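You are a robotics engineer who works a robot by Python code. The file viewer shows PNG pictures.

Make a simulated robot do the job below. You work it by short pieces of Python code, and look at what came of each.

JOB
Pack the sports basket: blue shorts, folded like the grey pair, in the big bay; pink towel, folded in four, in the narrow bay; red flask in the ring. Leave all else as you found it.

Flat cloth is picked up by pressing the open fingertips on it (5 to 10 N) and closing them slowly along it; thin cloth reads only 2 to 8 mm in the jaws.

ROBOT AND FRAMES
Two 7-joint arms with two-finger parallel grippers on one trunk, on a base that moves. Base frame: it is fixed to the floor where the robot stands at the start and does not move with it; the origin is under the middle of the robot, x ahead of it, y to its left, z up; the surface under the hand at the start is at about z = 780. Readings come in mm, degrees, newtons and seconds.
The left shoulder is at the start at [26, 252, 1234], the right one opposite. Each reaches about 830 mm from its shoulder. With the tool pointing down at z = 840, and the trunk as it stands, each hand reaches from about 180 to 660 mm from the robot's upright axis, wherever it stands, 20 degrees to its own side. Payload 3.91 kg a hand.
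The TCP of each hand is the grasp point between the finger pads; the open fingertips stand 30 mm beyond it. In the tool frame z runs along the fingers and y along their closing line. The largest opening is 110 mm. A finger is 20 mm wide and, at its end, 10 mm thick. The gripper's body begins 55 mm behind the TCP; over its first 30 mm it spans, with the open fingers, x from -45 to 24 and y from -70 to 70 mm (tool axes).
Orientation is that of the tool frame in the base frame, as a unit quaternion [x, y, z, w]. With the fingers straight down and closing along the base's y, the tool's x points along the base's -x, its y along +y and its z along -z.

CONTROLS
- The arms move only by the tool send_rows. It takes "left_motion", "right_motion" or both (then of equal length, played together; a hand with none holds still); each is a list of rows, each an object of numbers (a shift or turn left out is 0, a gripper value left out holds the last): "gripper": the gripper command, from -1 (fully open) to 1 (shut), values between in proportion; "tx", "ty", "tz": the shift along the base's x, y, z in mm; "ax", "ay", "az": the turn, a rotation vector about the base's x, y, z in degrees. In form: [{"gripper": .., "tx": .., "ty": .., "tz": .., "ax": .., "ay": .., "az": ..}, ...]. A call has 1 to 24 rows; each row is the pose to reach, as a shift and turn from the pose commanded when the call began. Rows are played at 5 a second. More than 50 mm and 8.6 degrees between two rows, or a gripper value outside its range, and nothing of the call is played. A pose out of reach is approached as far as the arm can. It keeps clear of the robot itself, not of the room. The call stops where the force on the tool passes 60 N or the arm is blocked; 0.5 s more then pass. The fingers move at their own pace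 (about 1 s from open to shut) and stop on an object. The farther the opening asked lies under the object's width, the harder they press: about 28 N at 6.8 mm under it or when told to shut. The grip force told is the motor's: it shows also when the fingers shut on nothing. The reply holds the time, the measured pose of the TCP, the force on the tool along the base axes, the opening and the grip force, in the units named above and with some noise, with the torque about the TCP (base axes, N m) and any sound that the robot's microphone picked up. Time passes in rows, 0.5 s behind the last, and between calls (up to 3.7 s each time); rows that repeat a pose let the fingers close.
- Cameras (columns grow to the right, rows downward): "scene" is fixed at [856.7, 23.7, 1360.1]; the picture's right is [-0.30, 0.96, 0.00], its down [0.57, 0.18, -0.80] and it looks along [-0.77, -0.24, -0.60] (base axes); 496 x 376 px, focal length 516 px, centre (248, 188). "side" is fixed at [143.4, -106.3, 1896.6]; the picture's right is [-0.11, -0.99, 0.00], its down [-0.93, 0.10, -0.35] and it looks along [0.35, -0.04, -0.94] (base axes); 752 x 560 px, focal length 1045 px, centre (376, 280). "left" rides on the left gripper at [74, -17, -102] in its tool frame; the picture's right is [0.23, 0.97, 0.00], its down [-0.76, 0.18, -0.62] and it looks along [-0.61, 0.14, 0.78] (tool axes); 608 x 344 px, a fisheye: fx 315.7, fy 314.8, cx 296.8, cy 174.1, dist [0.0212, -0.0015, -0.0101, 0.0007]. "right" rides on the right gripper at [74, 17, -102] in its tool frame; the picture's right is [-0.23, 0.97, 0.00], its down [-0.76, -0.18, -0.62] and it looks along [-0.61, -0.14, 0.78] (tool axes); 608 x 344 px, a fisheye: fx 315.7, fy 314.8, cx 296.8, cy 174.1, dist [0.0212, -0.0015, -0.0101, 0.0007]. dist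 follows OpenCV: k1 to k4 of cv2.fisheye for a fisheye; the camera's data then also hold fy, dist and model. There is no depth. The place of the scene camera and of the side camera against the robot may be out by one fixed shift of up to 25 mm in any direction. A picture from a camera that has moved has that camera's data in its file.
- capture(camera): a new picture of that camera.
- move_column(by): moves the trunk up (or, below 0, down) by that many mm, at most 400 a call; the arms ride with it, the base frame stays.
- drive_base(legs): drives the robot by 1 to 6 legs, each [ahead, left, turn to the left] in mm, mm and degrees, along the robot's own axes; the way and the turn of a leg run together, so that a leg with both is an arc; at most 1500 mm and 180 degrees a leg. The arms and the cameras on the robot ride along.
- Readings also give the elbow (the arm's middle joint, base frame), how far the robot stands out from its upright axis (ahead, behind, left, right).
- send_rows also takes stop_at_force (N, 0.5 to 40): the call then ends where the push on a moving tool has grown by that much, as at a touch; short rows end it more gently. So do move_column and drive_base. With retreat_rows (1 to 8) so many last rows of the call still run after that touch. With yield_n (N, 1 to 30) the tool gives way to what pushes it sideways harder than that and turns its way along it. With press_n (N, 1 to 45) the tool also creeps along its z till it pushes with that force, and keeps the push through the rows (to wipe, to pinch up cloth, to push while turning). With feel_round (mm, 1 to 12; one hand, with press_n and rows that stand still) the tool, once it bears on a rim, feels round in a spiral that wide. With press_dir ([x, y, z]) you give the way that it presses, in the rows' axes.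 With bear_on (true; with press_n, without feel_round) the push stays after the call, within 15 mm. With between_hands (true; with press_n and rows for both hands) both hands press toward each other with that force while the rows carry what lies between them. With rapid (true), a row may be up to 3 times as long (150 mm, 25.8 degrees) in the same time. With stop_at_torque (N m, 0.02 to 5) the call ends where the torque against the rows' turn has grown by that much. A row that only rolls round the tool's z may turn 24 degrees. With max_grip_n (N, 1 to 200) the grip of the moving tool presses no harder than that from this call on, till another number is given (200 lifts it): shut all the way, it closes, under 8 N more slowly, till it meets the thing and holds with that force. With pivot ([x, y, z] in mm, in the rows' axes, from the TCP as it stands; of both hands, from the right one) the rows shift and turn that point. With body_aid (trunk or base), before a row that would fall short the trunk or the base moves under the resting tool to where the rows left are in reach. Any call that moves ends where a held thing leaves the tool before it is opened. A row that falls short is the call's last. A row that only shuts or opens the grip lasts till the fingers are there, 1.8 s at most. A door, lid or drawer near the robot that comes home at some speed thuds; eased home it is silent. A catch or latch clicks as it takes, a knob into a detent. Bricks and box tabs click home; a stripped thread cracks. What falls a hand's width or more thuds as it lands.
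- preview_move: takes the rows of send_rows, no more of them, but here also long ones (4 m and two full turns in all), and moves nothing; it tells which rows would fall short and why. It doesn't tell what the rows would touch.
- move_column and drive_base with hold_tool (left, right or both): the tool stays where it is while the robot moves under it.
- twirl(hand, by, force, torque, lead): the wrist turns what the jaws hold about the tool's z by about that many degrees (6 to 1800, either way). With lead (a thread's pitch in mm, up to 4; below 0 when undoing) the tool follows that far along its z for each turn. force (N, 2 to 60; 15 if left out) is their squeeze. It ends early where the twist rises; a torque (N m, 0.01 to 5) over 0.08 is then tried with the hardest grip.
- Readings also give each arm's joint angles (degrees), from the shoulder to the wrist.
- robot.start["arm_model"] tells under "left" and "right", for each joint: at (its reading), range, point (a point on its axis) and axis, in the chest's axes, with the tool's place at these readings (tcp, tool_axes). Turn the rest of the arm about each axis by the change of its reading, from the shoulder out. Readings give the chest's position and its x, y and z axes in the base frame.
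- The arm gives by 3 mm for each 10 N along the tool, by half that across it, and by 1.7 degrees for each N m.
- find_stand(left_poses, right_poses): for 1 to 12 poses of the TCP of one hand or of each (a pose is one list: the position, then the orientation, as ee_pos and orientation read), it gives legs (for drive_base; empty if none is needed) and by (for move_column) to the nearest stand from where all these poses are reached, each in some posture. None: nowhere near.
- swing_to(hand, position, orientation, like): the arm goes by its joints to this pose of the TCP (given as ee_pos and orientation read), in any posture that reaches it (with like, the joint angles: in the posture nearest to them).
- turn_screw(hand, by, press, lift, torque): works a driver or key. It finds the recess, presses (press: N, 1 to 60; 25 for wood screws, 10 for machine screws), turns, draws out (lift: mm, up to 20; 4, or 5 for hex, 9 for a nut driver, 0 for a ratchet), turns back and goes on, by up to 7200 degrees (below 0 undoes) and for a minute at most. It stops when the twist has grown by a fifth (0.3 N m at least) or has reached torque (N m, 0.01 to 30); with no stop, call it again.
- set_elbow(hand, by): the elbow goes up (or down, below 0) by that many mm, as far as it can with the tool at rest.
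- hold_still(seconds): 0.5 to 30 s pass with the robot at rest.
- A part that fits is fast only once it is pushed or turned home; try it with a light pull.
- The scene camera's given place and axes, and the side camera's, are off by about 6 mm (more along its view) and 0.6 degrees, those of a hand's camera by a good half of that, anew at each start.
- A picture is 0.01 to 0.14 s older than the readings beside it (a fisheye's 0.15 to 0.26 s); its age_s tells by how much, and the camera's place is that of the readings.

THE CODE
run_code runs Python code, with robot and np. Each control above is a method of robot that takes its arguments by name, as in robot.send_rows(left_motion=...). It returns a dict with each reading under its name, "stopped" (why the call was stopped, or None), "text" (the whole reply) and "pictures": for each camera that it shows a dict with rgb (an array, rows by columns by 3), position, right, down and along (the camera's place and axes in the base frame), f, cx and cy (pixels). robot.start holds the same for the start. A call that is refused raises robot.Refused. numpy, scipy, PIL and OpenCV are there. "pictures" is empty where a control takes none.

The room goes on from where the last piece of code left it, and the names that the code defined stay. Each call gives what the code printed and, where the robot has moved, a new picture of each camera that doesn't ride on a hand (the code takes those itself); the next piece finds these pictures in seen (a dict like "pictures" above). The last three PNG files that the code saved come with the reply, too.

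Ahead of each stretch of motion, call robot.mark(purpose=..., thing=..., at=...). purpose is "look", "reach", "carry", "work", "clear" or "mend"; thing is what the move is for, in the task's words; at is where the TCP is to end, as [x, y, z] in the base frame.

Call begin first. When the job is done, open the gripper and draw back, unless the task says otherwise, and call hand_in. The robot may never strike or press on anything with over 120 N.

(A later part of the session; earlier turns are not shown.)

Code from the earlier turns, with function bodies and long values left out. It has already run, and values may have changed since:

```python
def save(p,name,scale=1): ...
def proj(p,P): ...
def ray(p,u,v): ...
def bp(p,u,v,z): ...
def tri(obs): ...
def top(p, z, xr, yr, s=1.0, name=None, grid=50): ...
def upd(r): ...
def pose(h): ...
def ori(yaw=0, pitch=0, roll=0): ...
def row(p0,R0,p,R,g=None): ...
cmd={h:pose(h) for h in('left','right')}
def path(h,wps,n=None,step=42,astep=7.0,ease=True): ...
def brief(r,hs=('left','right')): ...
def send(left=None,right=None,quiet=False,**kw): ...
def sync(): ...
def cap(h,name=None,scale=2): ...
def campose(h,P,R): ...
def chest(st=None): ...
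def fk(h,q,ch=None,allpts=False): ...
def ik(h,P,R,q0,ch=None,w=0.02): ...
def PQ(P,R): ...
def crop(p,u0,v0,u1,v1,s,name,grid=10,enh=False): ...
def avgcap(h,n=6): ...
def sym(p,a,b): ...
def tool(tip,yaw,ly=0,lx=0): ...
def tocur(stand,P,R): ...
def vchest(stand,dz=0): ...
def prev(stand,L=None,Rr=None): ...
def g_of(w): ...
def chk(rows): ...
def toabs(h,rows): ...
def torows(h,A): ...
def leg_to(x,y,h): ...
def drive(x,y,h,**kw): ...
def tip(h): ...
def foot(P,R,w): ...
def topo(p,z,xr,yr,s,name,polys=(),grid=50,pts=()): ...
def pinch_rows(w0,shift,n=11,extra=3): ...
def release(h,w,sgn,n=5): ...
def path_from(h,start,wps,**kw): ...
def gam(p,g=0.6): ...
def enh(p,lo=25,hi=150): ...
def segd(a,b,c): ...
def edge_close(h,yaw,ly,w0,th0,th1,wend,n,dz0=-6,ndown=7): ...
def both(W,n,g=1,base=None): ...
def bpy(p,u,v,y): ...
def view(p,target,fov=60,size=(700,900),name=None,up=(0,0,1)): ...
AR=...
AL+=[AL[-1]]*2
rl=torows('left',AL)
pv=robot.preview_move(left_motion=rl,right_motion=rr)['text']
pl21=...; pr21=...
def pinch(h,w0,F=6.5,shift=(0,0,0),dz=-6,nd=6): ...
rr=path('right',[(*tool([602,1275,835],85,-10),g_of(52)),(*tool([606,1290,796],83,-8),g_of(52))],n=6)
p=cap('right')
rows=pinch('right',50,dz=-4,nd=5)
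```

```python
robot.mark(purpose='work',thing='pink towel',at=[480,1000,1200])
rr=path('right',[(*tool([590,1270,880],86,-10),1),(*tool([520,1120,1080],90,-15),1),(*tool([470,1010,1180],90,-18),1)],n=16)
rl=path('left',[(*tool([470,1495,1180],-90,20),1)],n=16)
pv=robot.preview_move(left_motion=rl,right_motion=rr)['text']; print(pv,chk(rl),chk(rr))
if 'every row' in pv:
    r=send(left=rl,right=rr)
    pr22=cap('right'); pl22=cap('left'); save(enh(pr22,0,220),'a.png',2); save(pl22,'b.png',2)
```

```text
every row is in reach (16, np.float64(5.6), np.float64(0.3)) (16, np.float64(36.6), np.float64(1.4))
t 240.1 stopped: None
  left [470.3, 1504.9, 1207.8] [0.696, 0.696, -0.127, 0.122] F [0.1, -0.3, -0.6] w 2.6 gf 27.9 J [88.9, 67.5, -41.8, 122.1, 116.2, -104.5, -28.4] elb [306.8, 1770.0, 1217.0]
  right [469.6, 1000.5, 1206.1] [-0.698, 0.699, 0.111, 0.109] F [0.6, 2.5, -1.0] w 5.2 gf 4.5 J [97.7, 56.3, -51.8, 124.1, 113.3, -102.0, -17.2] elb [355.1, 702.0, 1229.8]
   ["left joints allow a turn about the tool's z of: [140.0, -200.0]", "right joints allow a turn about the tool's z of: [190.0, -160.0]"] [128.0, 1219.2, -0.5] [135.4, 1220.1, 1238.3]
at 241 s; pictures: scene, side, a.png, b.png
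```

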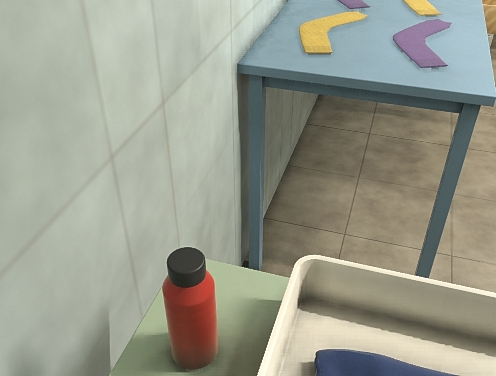

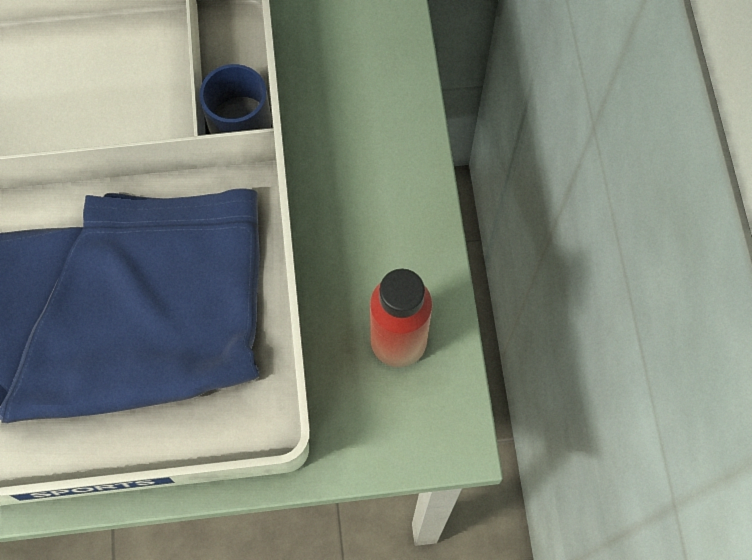

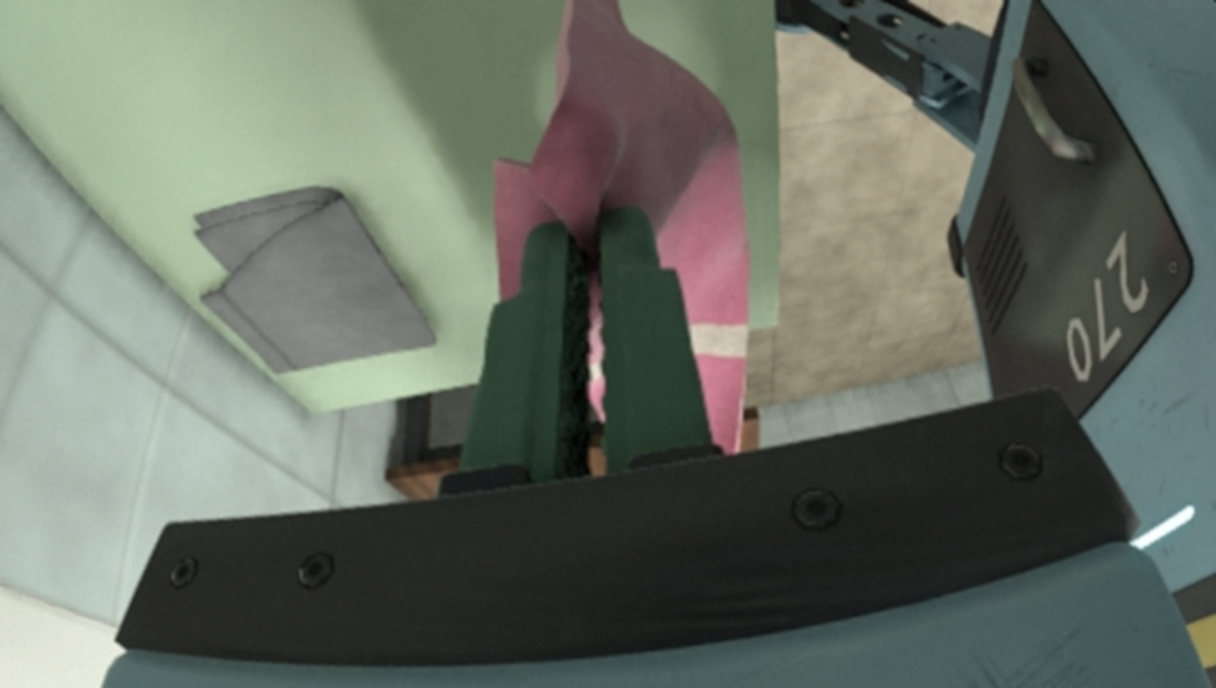

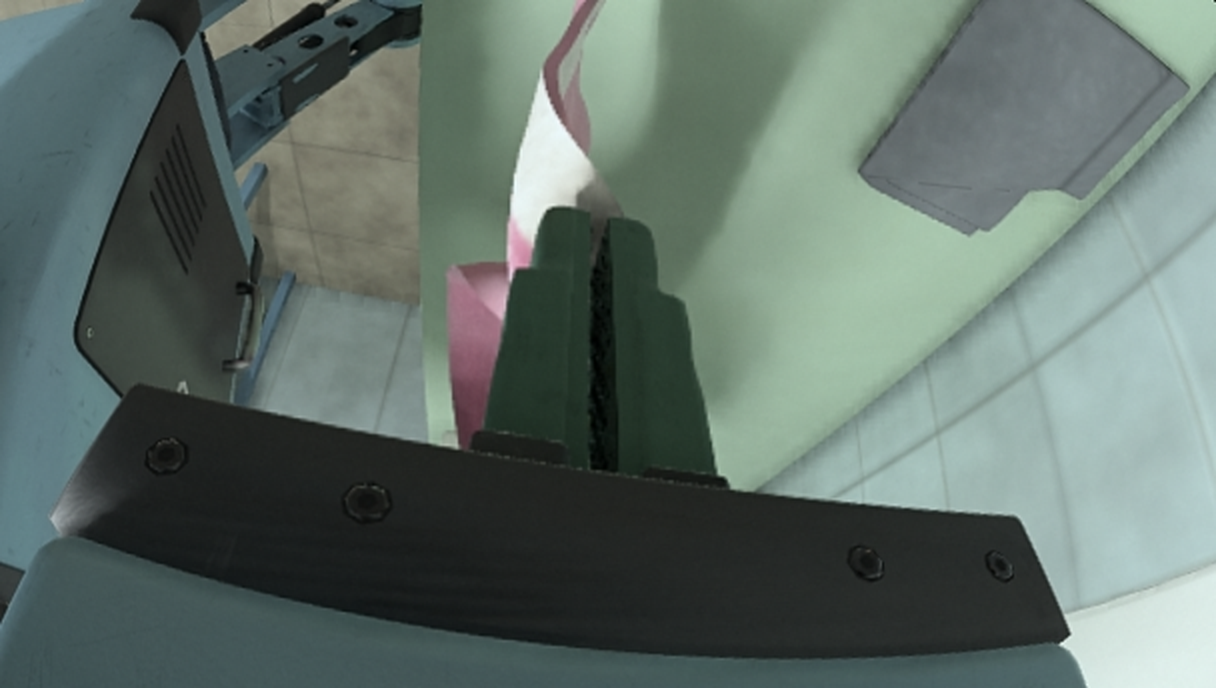

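```python
robot.mark(purpose='work',thing='pink towel',at=[745,1115,850])
r=drive(150,830,0); print(tip('left'),tip('right'))
W=[(430,1165,0,18),(470,1090,-3,16),(600,950,-10,13),(720,840,-16,10),(755,812,-18,8)]
rl=path('left',[(*tool([x,1112,z],-90,ly,lx),1) for x,z,lx,ly in W],n=18)
rr=path('right',[(*tool([x,598,z],90,-ly,lx),1) for x,z,lx,ly in W],n=18)
pv=robot.preview_move(left_motion=rl,right_motion=rr)['text']; print(pv,chk(rl),chk(rr))
if 'every row' in pv:
    r=send(left=rl,right=rr)
    pr22=cap('right'); pl22=cap('left'); save(enh(pr22,0,220),'a.png',2); save(pl22,'b.png',2)
```

```text
leg [  23.7 -389.1    0.5]
t 245.9 stopped: None
  left [490.3, 1122.3, 1207.6] [0.695, 0.697, -0.126, 0.123] F [0.2, -0.5, -0.6] w 2.6 gf 27.9 J [88.9, 67.5, -41.8, 122.1, 116.2, -104.5, -28.4] elb [327.1, 1387.0, 1217.0]
  right [490.5, 618.3, 1205.5] [-0.698, 0.699, 0.112, 0.108] F [0.5, 2.7, -0.9] w 5.2 gf 5.2 J [98.8, 56.7, -53.2, 124.1, 113.5, -101.3, -17.4] elb [375.0, 318.0, 1232.8]
   [] [149.5, 834.8, -0.2] [156.1, 837.0, 1238.0]
[ 490.18964223 1111.89990558 1179.46059956] [ 490.33896209  627.52020014 1176.95246112]
every row is in reach (18, np.float64(39.0), np.float64(1.9)) (18, np.float64(40.4), np.float64(1.9))
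t 250.6 stopped: None
  left [745.6, 1115.2, 841.2] [0.706, 0.687, 0.06, 0.16] F [-0.1, -0.2, -0.1] w 2.6 gf 27.8 J [66.4, 37.2, -63.1, 71.1, 60.3, -63.1, -62.0] elb [409.8, 1266.1, 1073.0]
  right [745.4, 592.9, 840.9] [0.705, -0.688, 0.06, -0.159] F [0.0, 1.0, 0.6] w 5.2 gf 4.4 J [71.5, 33.9, -72.1, 70.6, 61.9, -60.9, -56.1] elb [423.9, 420.0, 1084.9]
   ["left joints allow a turn about the tool's z of: [110.0, -290.0]", "right joints allow a turn about the tool's z of: [280.0, -120.0]"] [149.5, 834.5, -0.3] [156.1, 836.2, 1238.3]
at 251 s; pictures: scene, side, a.png, b.png
```

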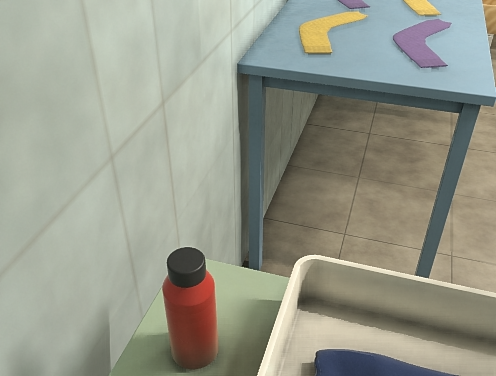

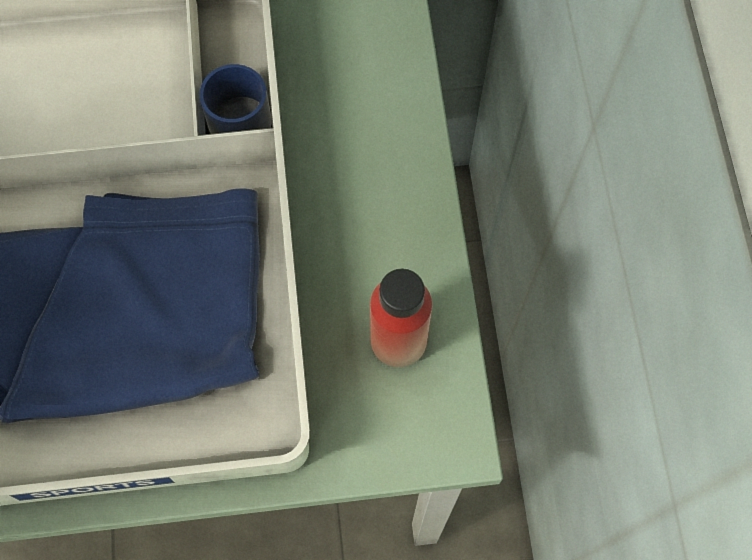

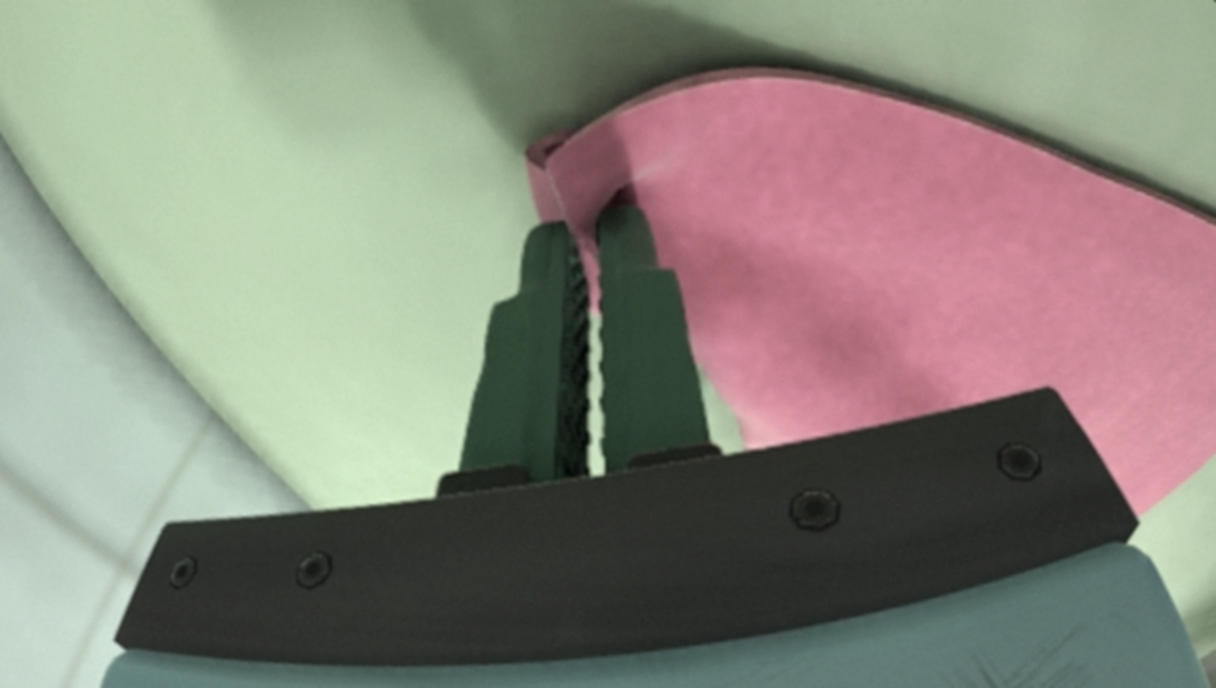

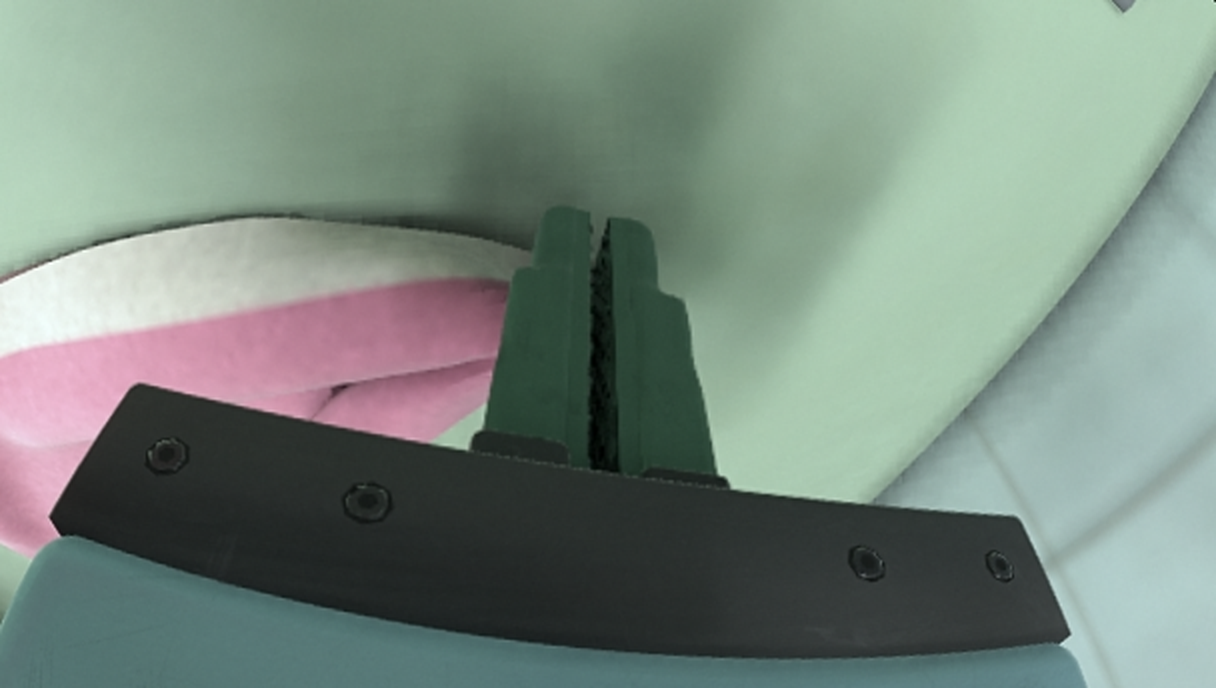

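```python
robot.mark(purpose='reach',thing='pink towel',at=[540,1130,1150])
AL=[(*cmd['left'],g_of(w)) for w in(20,40)]
AL+=path_from('left',AL[-1],[(*tool([750,1120,865],-90,8,-16),g_of(70)),(*tool([540,1130,1120],-90,0,0),g_of(110))],n=13)
rl=torows('left',AL); pv=robot.preview_move(left_motion=rl)['text']; print(pv,chk(rl))
if 'every row' in pv:
    r=send(left=rl)
    pl23=avgcap('left',4); save(pl23,'a.png',2); topo(pl23,788,(280,860),(520,1200),1.7,'b.png')
```

```text
every row is in reach (15, np.float64(38.3), np.float64(1.8))
t 254.6 stopped: None
  left [540.1, 1129.1, 1150.8] [0.708, 0.706, 0.001, 0.0] F [0.1, -0.2, -0.1] w 109.5 gf 0.0 J [103.6, 61.1, -69.6, 118.5, 99.6, -107.7, -30.9] elb [365.0, 1364.0, 1242.2]
   ["left joints allow a turn about the tool's z of: [140.0, -200.0]"] [149.5, 834.5, -0.3] [156.6, 836.3, 1238.0]
at 255 s; pictures: scene, side, a.png, b.png
```

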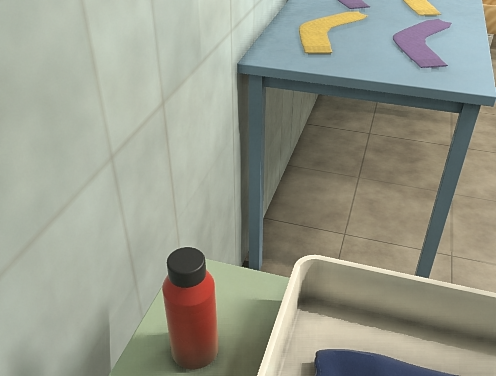

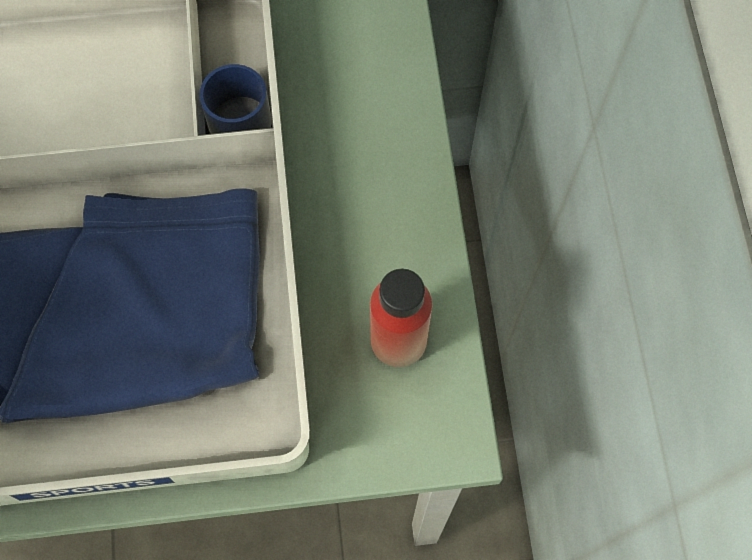

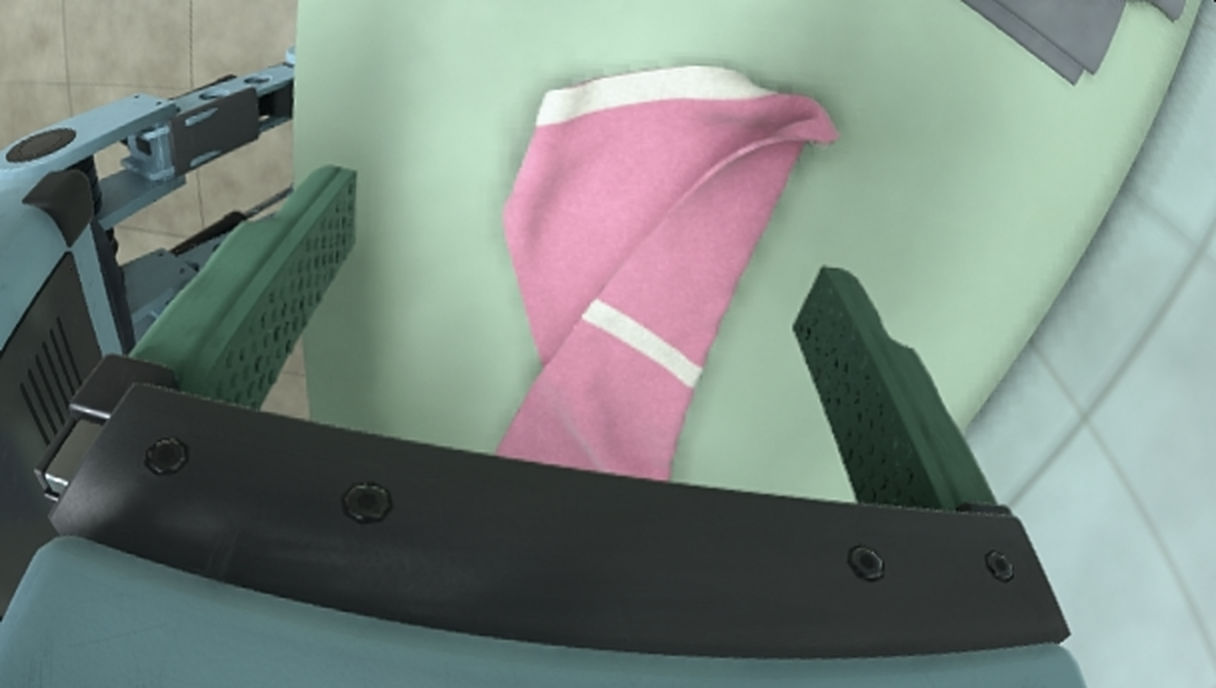

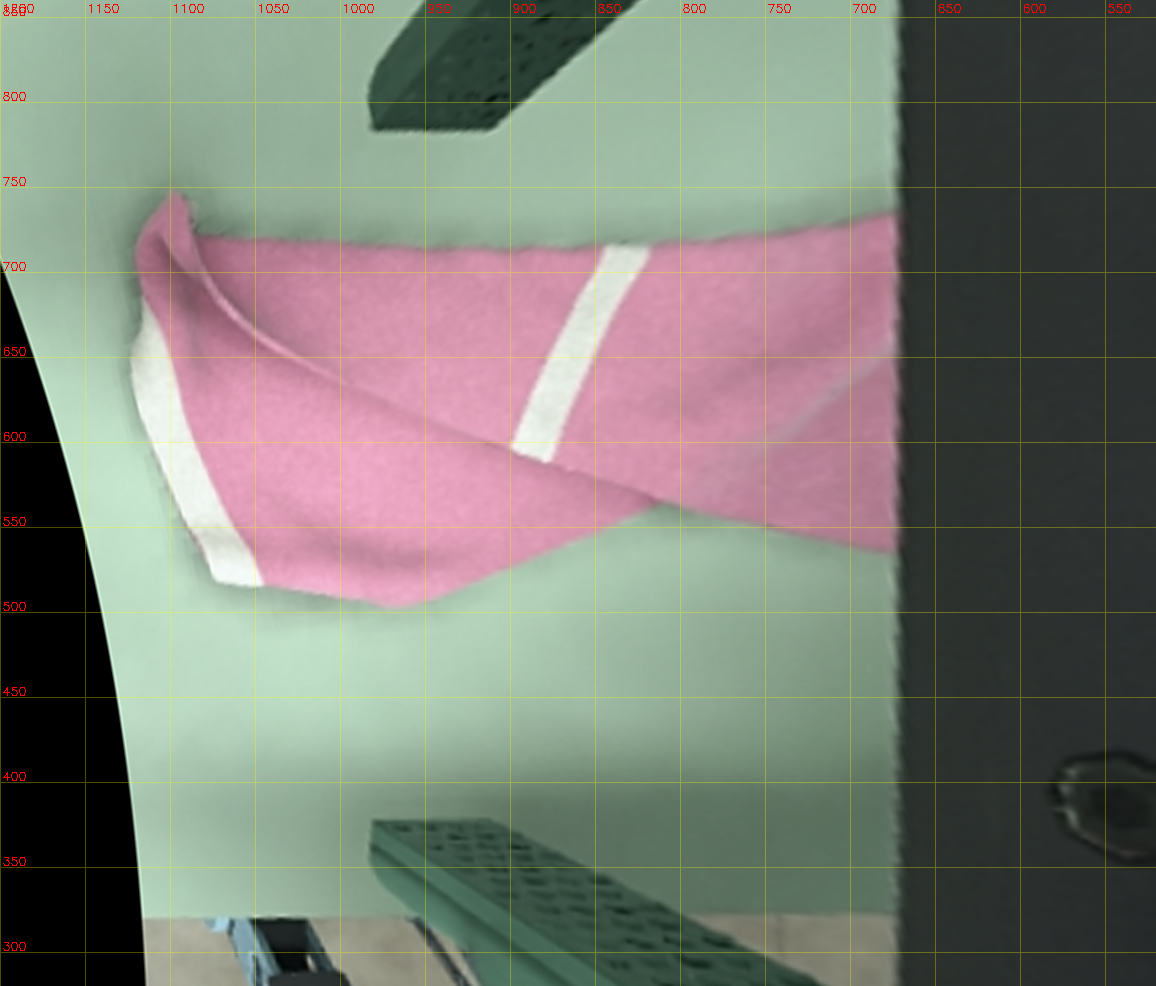

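```python
robot.mark(purpose='reach',thing='pink towel',at=[510,720,940])
rl=path('left',[(*tool([515,900,1030],-90,3),g_of(80)),(*tool([510,720,915],-90,8),g_of(55))],n=13)
pv=robot.preview_move(left_motion=rl)['text']; print(pv,chk(rl))
if 'every row' in pv:
    r=send(left=rl)
    pl24=avgcap('left',4); save(pl24,'a.png',2); topo(pl24,787,(380,820),(440,800),2.4,'b.png')
```

```text
every row is in reach (13, np.float64(40.3), np.float64(0.9))
t 257.7 stopped: None
  left [510.5, 723.1, 944.8] [0.705, 0.705, -0.049, 0.047] F [-0.1, 0.1, -0.1] w 54.8 gf 0.0 J [86.1, 0.3, -88.9, 92.5, 72.3, -83.9, 2.2] elb [495.1, 1056.9, 1133.0]
   ["left joints allow a turn about the tool's z of: [170.0, -190.0]"] [149.5, 834.5, -0.2] [156.1, 836.4, 1238.5]
at 258 s; pictures: scene, side, a.png, b.png
```

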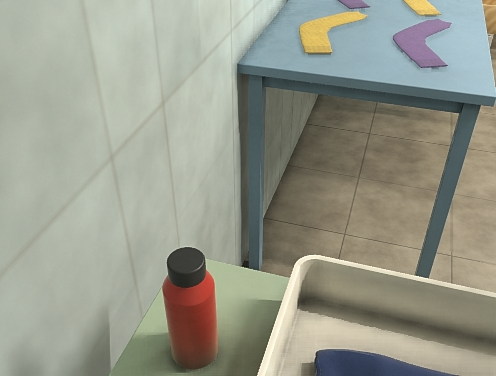

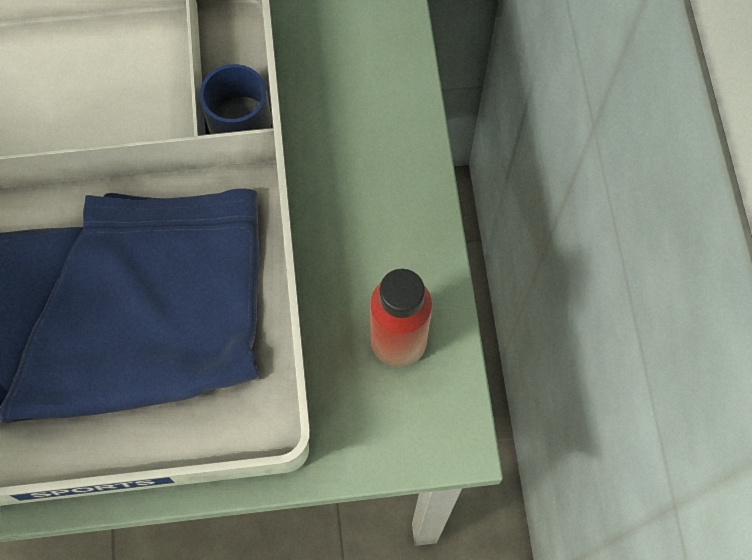

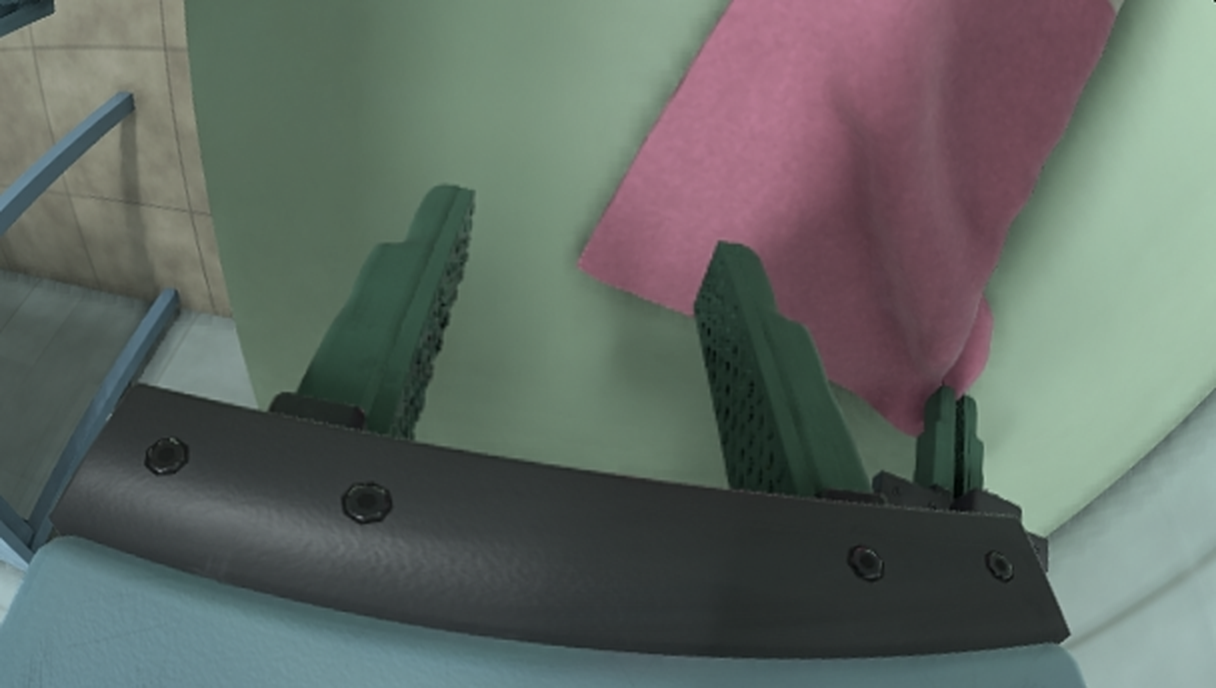

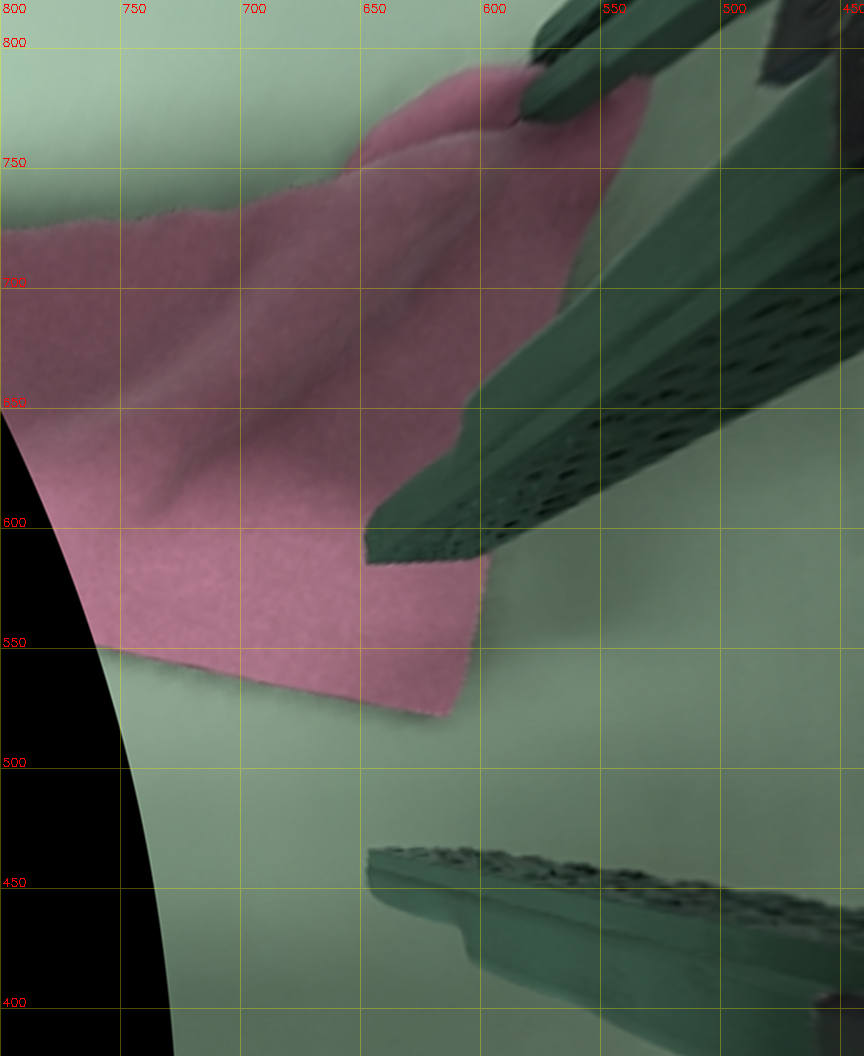

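```python
robot.mark(purpose='reach',thing='pink towel',at=[561,643,816])
rl=path('left',[(*tool([552,652,840],-63,8),g_of(50)),(*tool([560,638,795],-57,6),g_of(50))],n=8)
pv=robot.preview_move(left_motion=rl)['text']; print(pv,chk(rl))
if 'every row' in pv:
    r=send(left=rl); p=cap('left'); topo(enh(p,0,200),785,(490,650),(570,730),4,'b.png',foot(*pose('left'),50),grid=20)
```

```text
left hand would fall short: row 7, 8 (row 7: the arm would meet the robot's body; short by 14.0 mm and 2.0 degrees; the last pose is in reach with the trunk moved by -50.0 mm; with body_aid the robot looks for a place from which the rows are in reach) (8, np.float64(30.0), np.float64(5.4))
at 258 s; pictures: scene, side
```

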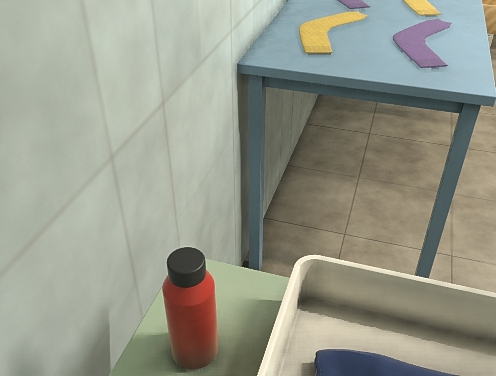

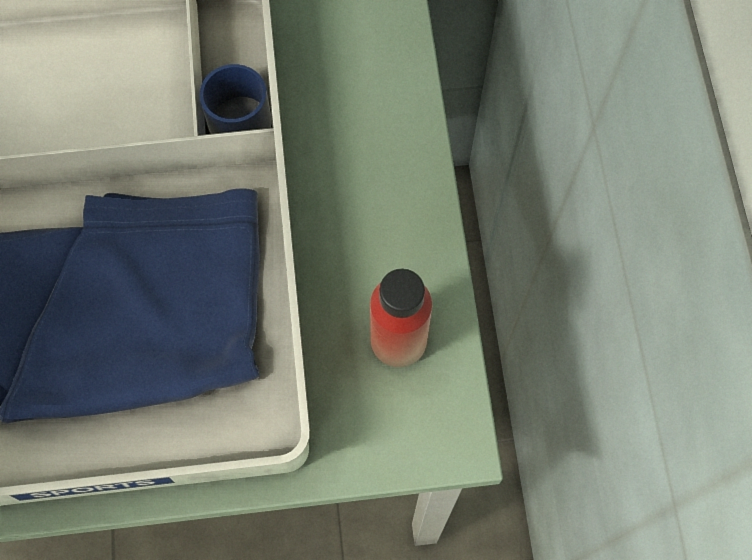

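```python
def tool2(tip,yaw,lean=0):
    R=ori(yaw,-lean); return np.asarray(tip,float)-30*R.apply([0,0,1]),R
for lean in(12,16,20,24):
    rl=path('left',[(*tool2([552,652,840],-63,lean),g_of(50)),(*tool2([560,638,795],-57,lean),g_of(50)),(*tool2([560,638,783],-57,lean),g_of(50))],n=9)
    print(lean,robot.preview_move(left_motion=rl)['text'])
```

```text
12 every row is in reach
16 every row is in reach
20 every row is in reach
24 every row is in reach
at 258 s; pictures: scene, side
```

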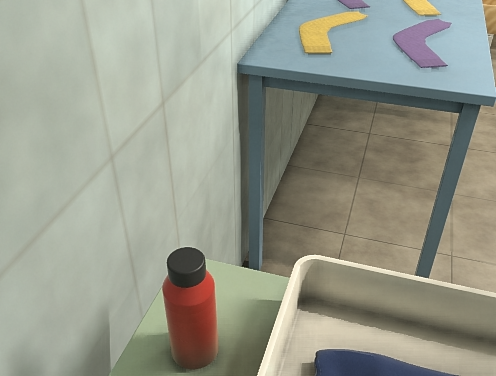

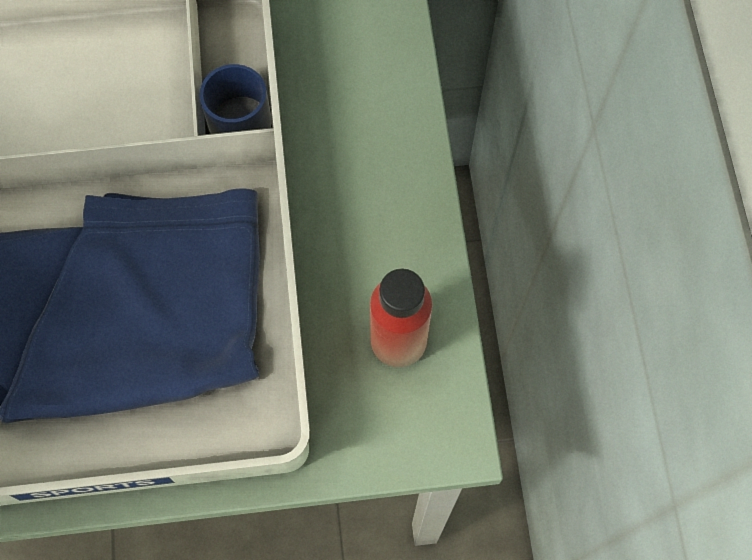

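```python
rl=path('left',[(*tool2([552,652,840],-63,13),g_of(50)),(*tool2([561,636,795],-57,13),g_of(50))],n=8)
r=send(left=rl); p=cap('left'); topo(enh(p,0,200),785,(490,650),(570,730),4,'b.png',foot(*pose('left'),50),grid=20)
```

```text
t 259.8 stopped: None
  left [557.9, 641.3, 823.9] [0.474, 0.873, -0.057, 0.099] F [-0.1, -0.1, 0.0] w 49.6 gf 0.1 J [73.9, -16.0, -92.7, 58.2, 57.5, -67.9, 22.1] elb [445.9, 966.0, 1075.0]
   ["left joints allow a turn about the tool's z of: [180.0, -80.0]"] [149.5, 834.5, -0.2] [156.5, 836.5, 1238.0]
at 260 s; pictures: scene, side, b.png
```

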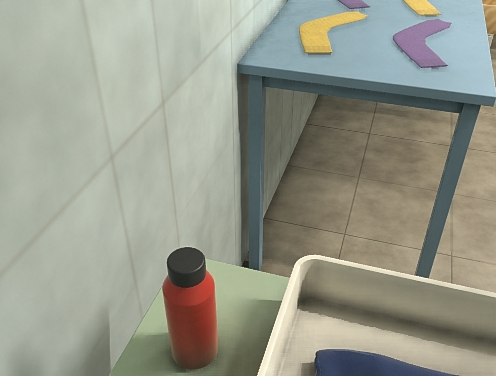

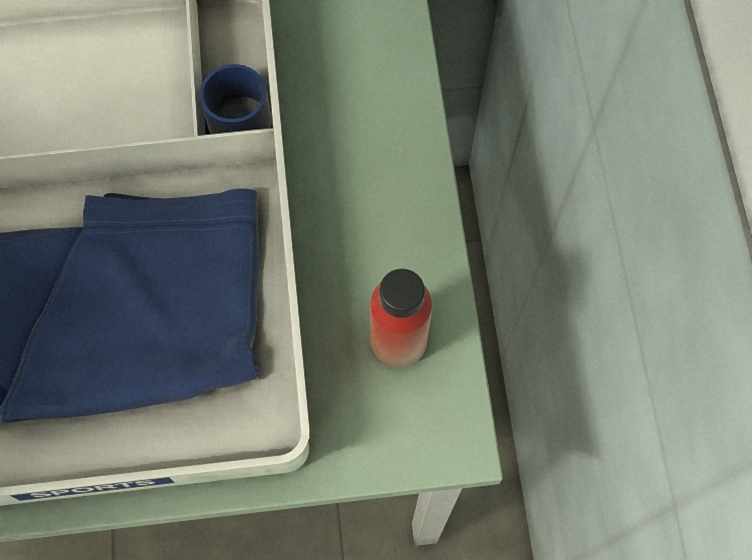

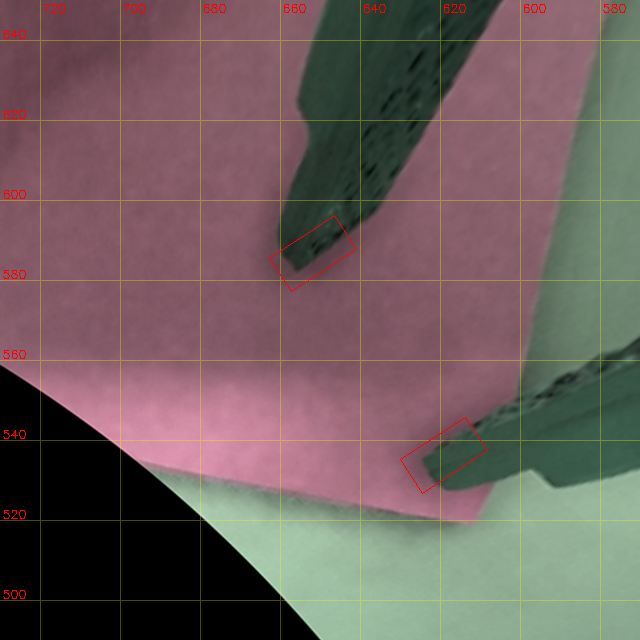

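```python
r=send(left=pinch('left',50,dz=-5,nd=5),press_n=7,press_dir=[0,0,-1]); print(tip('left'))
save(enh(cap('left'),0,200),'a.png',2)
```

```text
t 265.4 stopped: None
  left [557.9, 640.6, 817.2] [0.475, 0.872, -0.053, 0.103] F [3.0, -0.4, 5.9] w 4.8 gf 28.1 J [73.0, -16.4, -92.9, 57.1, 56.3, -67.2, 21.8] elb [443.0, 962.9, 1071.8]
   ["left joints allow a turn about the tool's z of: [140.0, -50.0]"] [149.5, 834.5, -0.3] [156.2, 836.5, 1237.9]
[561.78068363 634.88826718 788.00554158]
at 265 s; pictures: scene, side, a.png
```

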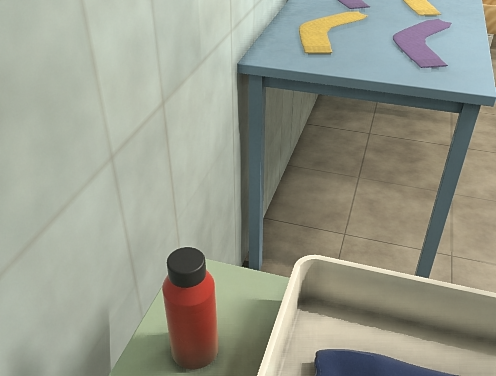

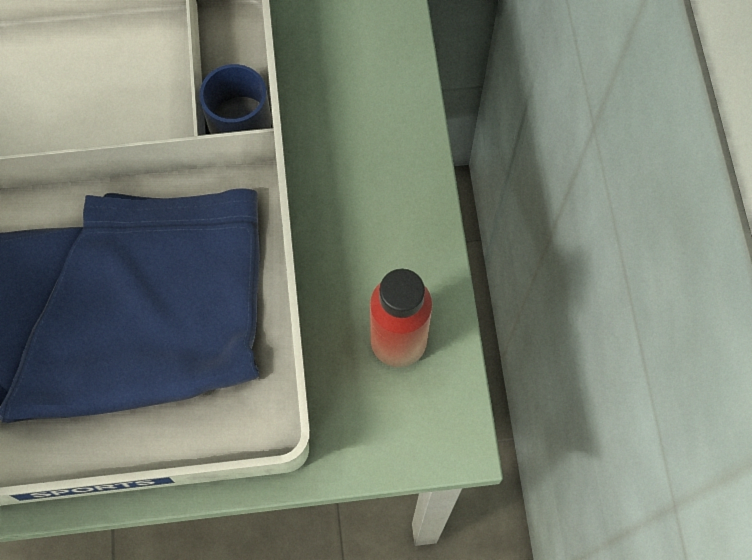

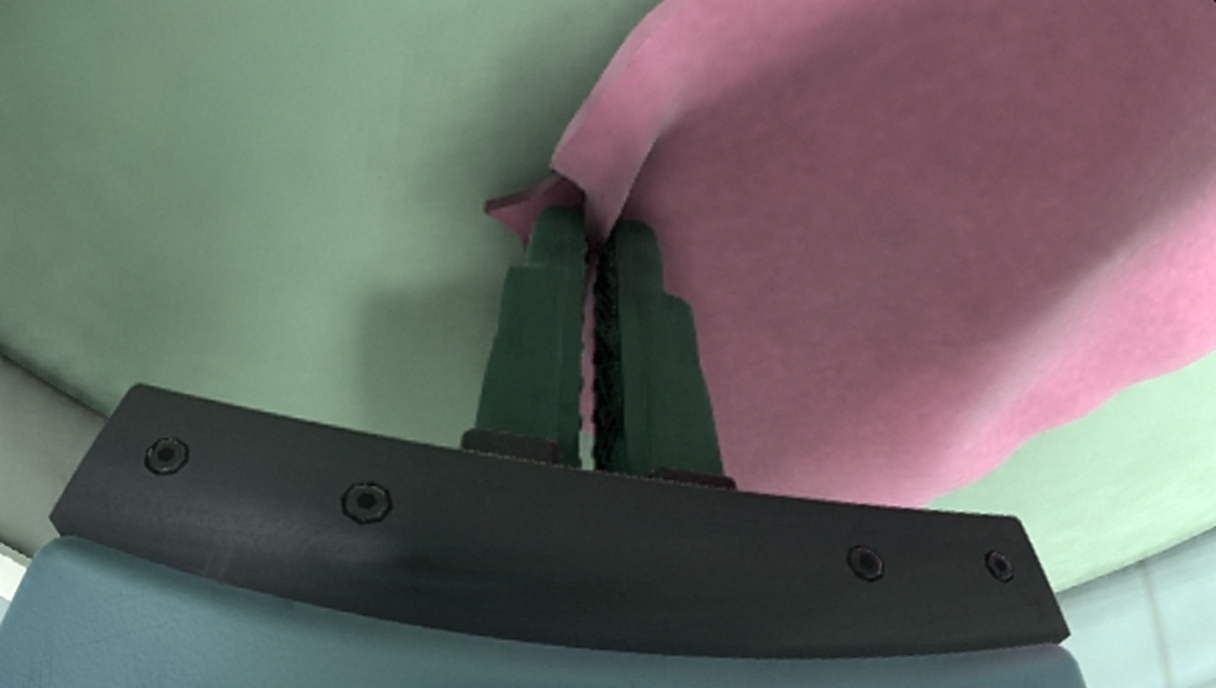

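```python
def TL(x,y,z,l,yaw=-50): return (*tool2([x,y,z],yaw,l),1)
def TR(x,y,z,l,yaw=50): return (*tool2([x,y,z],yaw,l),1)
XL,XR=505,697
rl=path('left',[TL(556,645,850,15,-55),TL(525,665,1080,28),TL(XL,660,1355,48)],n=24)
rr=path('right',[(*tool([748,612,865],78,-10,-16),1),TR(717,655,1080,25,55),TR(XR,660,1355,45)],n=24)
print(robot.preview_move(left_motion=rl,right_motion=rr)['text'],chk(rl),chk(rr))
AL=toabs('left',rl); AR=toabs('right',rr)
tp=lambda a:a[0]+30*a[1].apply([0,0,1])
print([round(float(np.linalg.norm(tp(a)-tp(b)))) for a,b in zip(AL,AR)])
```

```text
left hand would fall short: row 22, 23, 24 (row 22: the arm would meet the robot's body; short by 13.0 mm and 1.0 degrees; the last pose is in reach with the trunk moved by -150.0 mm; with body_aid the robot looks for a place from which the rows are in reach) (24, np.float64(25.2), np.float64(1.9)) (24, np.float64(26.6), np.float64(4.2))
[198, 197, 197, 196, 196, 196, 195, 194, 194, 193, 193, 192, 192, 192, 192, 192, 193, 193, 193, 192, 192, 192, 192, 192]
at 265 s; pictures: scene, side
```

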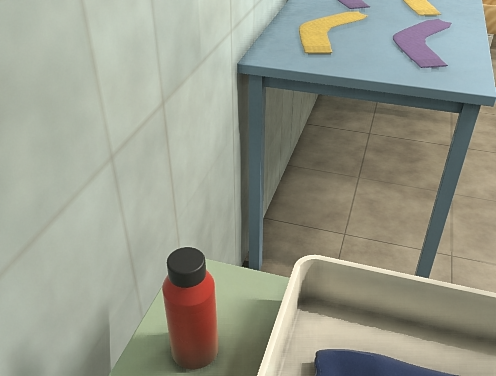

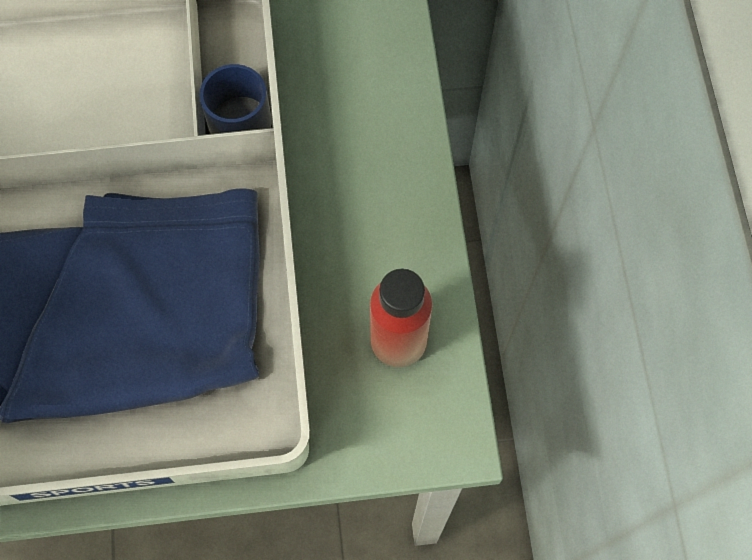

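```python
for XL,y0,yw,l in[(530,660,-65,45),(530,680,-65,42),(520,690,-70,42),(545,660,-60,42)]:
    XR=XL+192
    L=[TL(556,645,850,15,-55),TL(XL+10,y0,1080,28,-60),TL(XL,y0,1355,l,yw),TL(XL,y0+100,1260,36,yw),TL(XL,y0+330,1030,12,-55),TL(XL,y0+100,805,8,-47)]
    Rr=[(*tool([748,612,865],78,-10,-16),1),TR(XR+10,y0-5,1080,25,55),TR(XR,y0,1355,45,55),TR(XR,y0+100,1260,40),TR(XR,y0+330,1030,32),TR(XR,y0+100,805,12,47)]
    print(XL,y0,yw,l,robot.preview_move(left_motion=torows('left',L),right_motion=torows('right',Rr))['text'])
```

```text
530 660 -65 45 every row is in reach
530 680 -65 42 every row is in reach
520 690 -70 42 left hand would fall short: row 4, 5, 6 (row 4: the arm would meet the robot's body; short by 133.0 mm and 6.0 degrees; another posture of the arm reaches the last pose; with body_aid the robot looks for a place from which the rows are in reach)
545 660 -60 42 every row is in reach
at 265 s; pictures: scene, side
```

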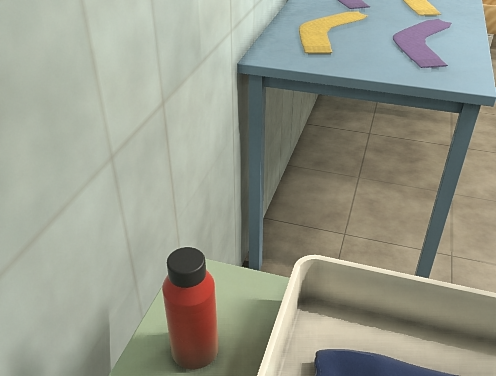

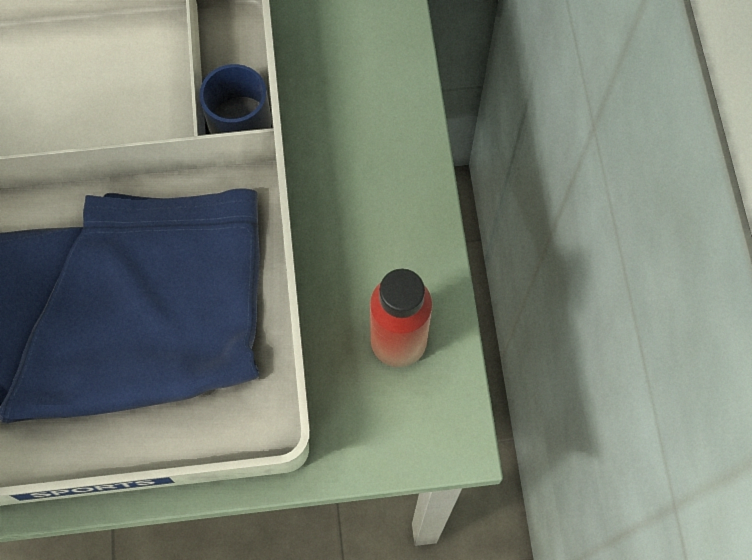

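```python
XL=540; XR=XL+193; y0=660
rl=path('left',[TL(558,642,850,15,-56),TL(XL+8,y0,1080,28,-60),TL(XL,y0,1355,43,-62)],n=24)
rr=path('right',[(*tool([750,612,865],78,-10,-16),1),TR(XR+8,y0-8,1080,25,55),TR(XR,y0,1355,45,55)],n=24)
pv=robot.preview_move(left_motion=rl,right_motion=rr)['text']; print(pv,chk(rl),chk(rr))
if 'every row' in pv:
    robot.mark(purpose='work',thing='pink towel',at=[530,678,1377])
    r=send(left=rl,right=rr); print(tip('left'),tip('right'))
    pl25=cap('left','a.png'); pr25=cap('right','b.png')
```

```text
every row is in reach (24, np.float64(25.0), np.float64(1.5)) (24, np.float64(26.5), np.float64(4.2))
t 270.7 stopped: None
  left [529.7, 678.3, 1373.4] [0.479, 0.798, -0.19, 0.311] F [0.5, 0.3, -0.8] w 4.8 gf 27.6 J [115.7, -5.1, -50.8, 88.5, 77.6, -92.2, 31.6] elb [495.2, 1032.9, 1320.1]
  right [720.6, 642.0, 1376.8] [-0.427, 0.82, 0.175, 0.338] F [0.8, 2.5, 0.0] w 5.2 gf 4.1 J [109.7, 31.6, -43.9, 73.6, 90.2, -94.7, -10.8] elb [463.0, 425.0, 1286.2]
   ["left joints allow a turn about the tool's z of: [120.0, -140.0]", "right joints allow a turn about the tool's z of: [180.0, -160.0]"] [149.5, 834.5, -0.3] [156.1, 836.1, 1238.6]
[ 539.13889593  660.24779924 1351.37671025] [ 732.7509847   659.27650516 1355.49563565]
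at 272 s; pictures: scene, side, a.png, b.png
```

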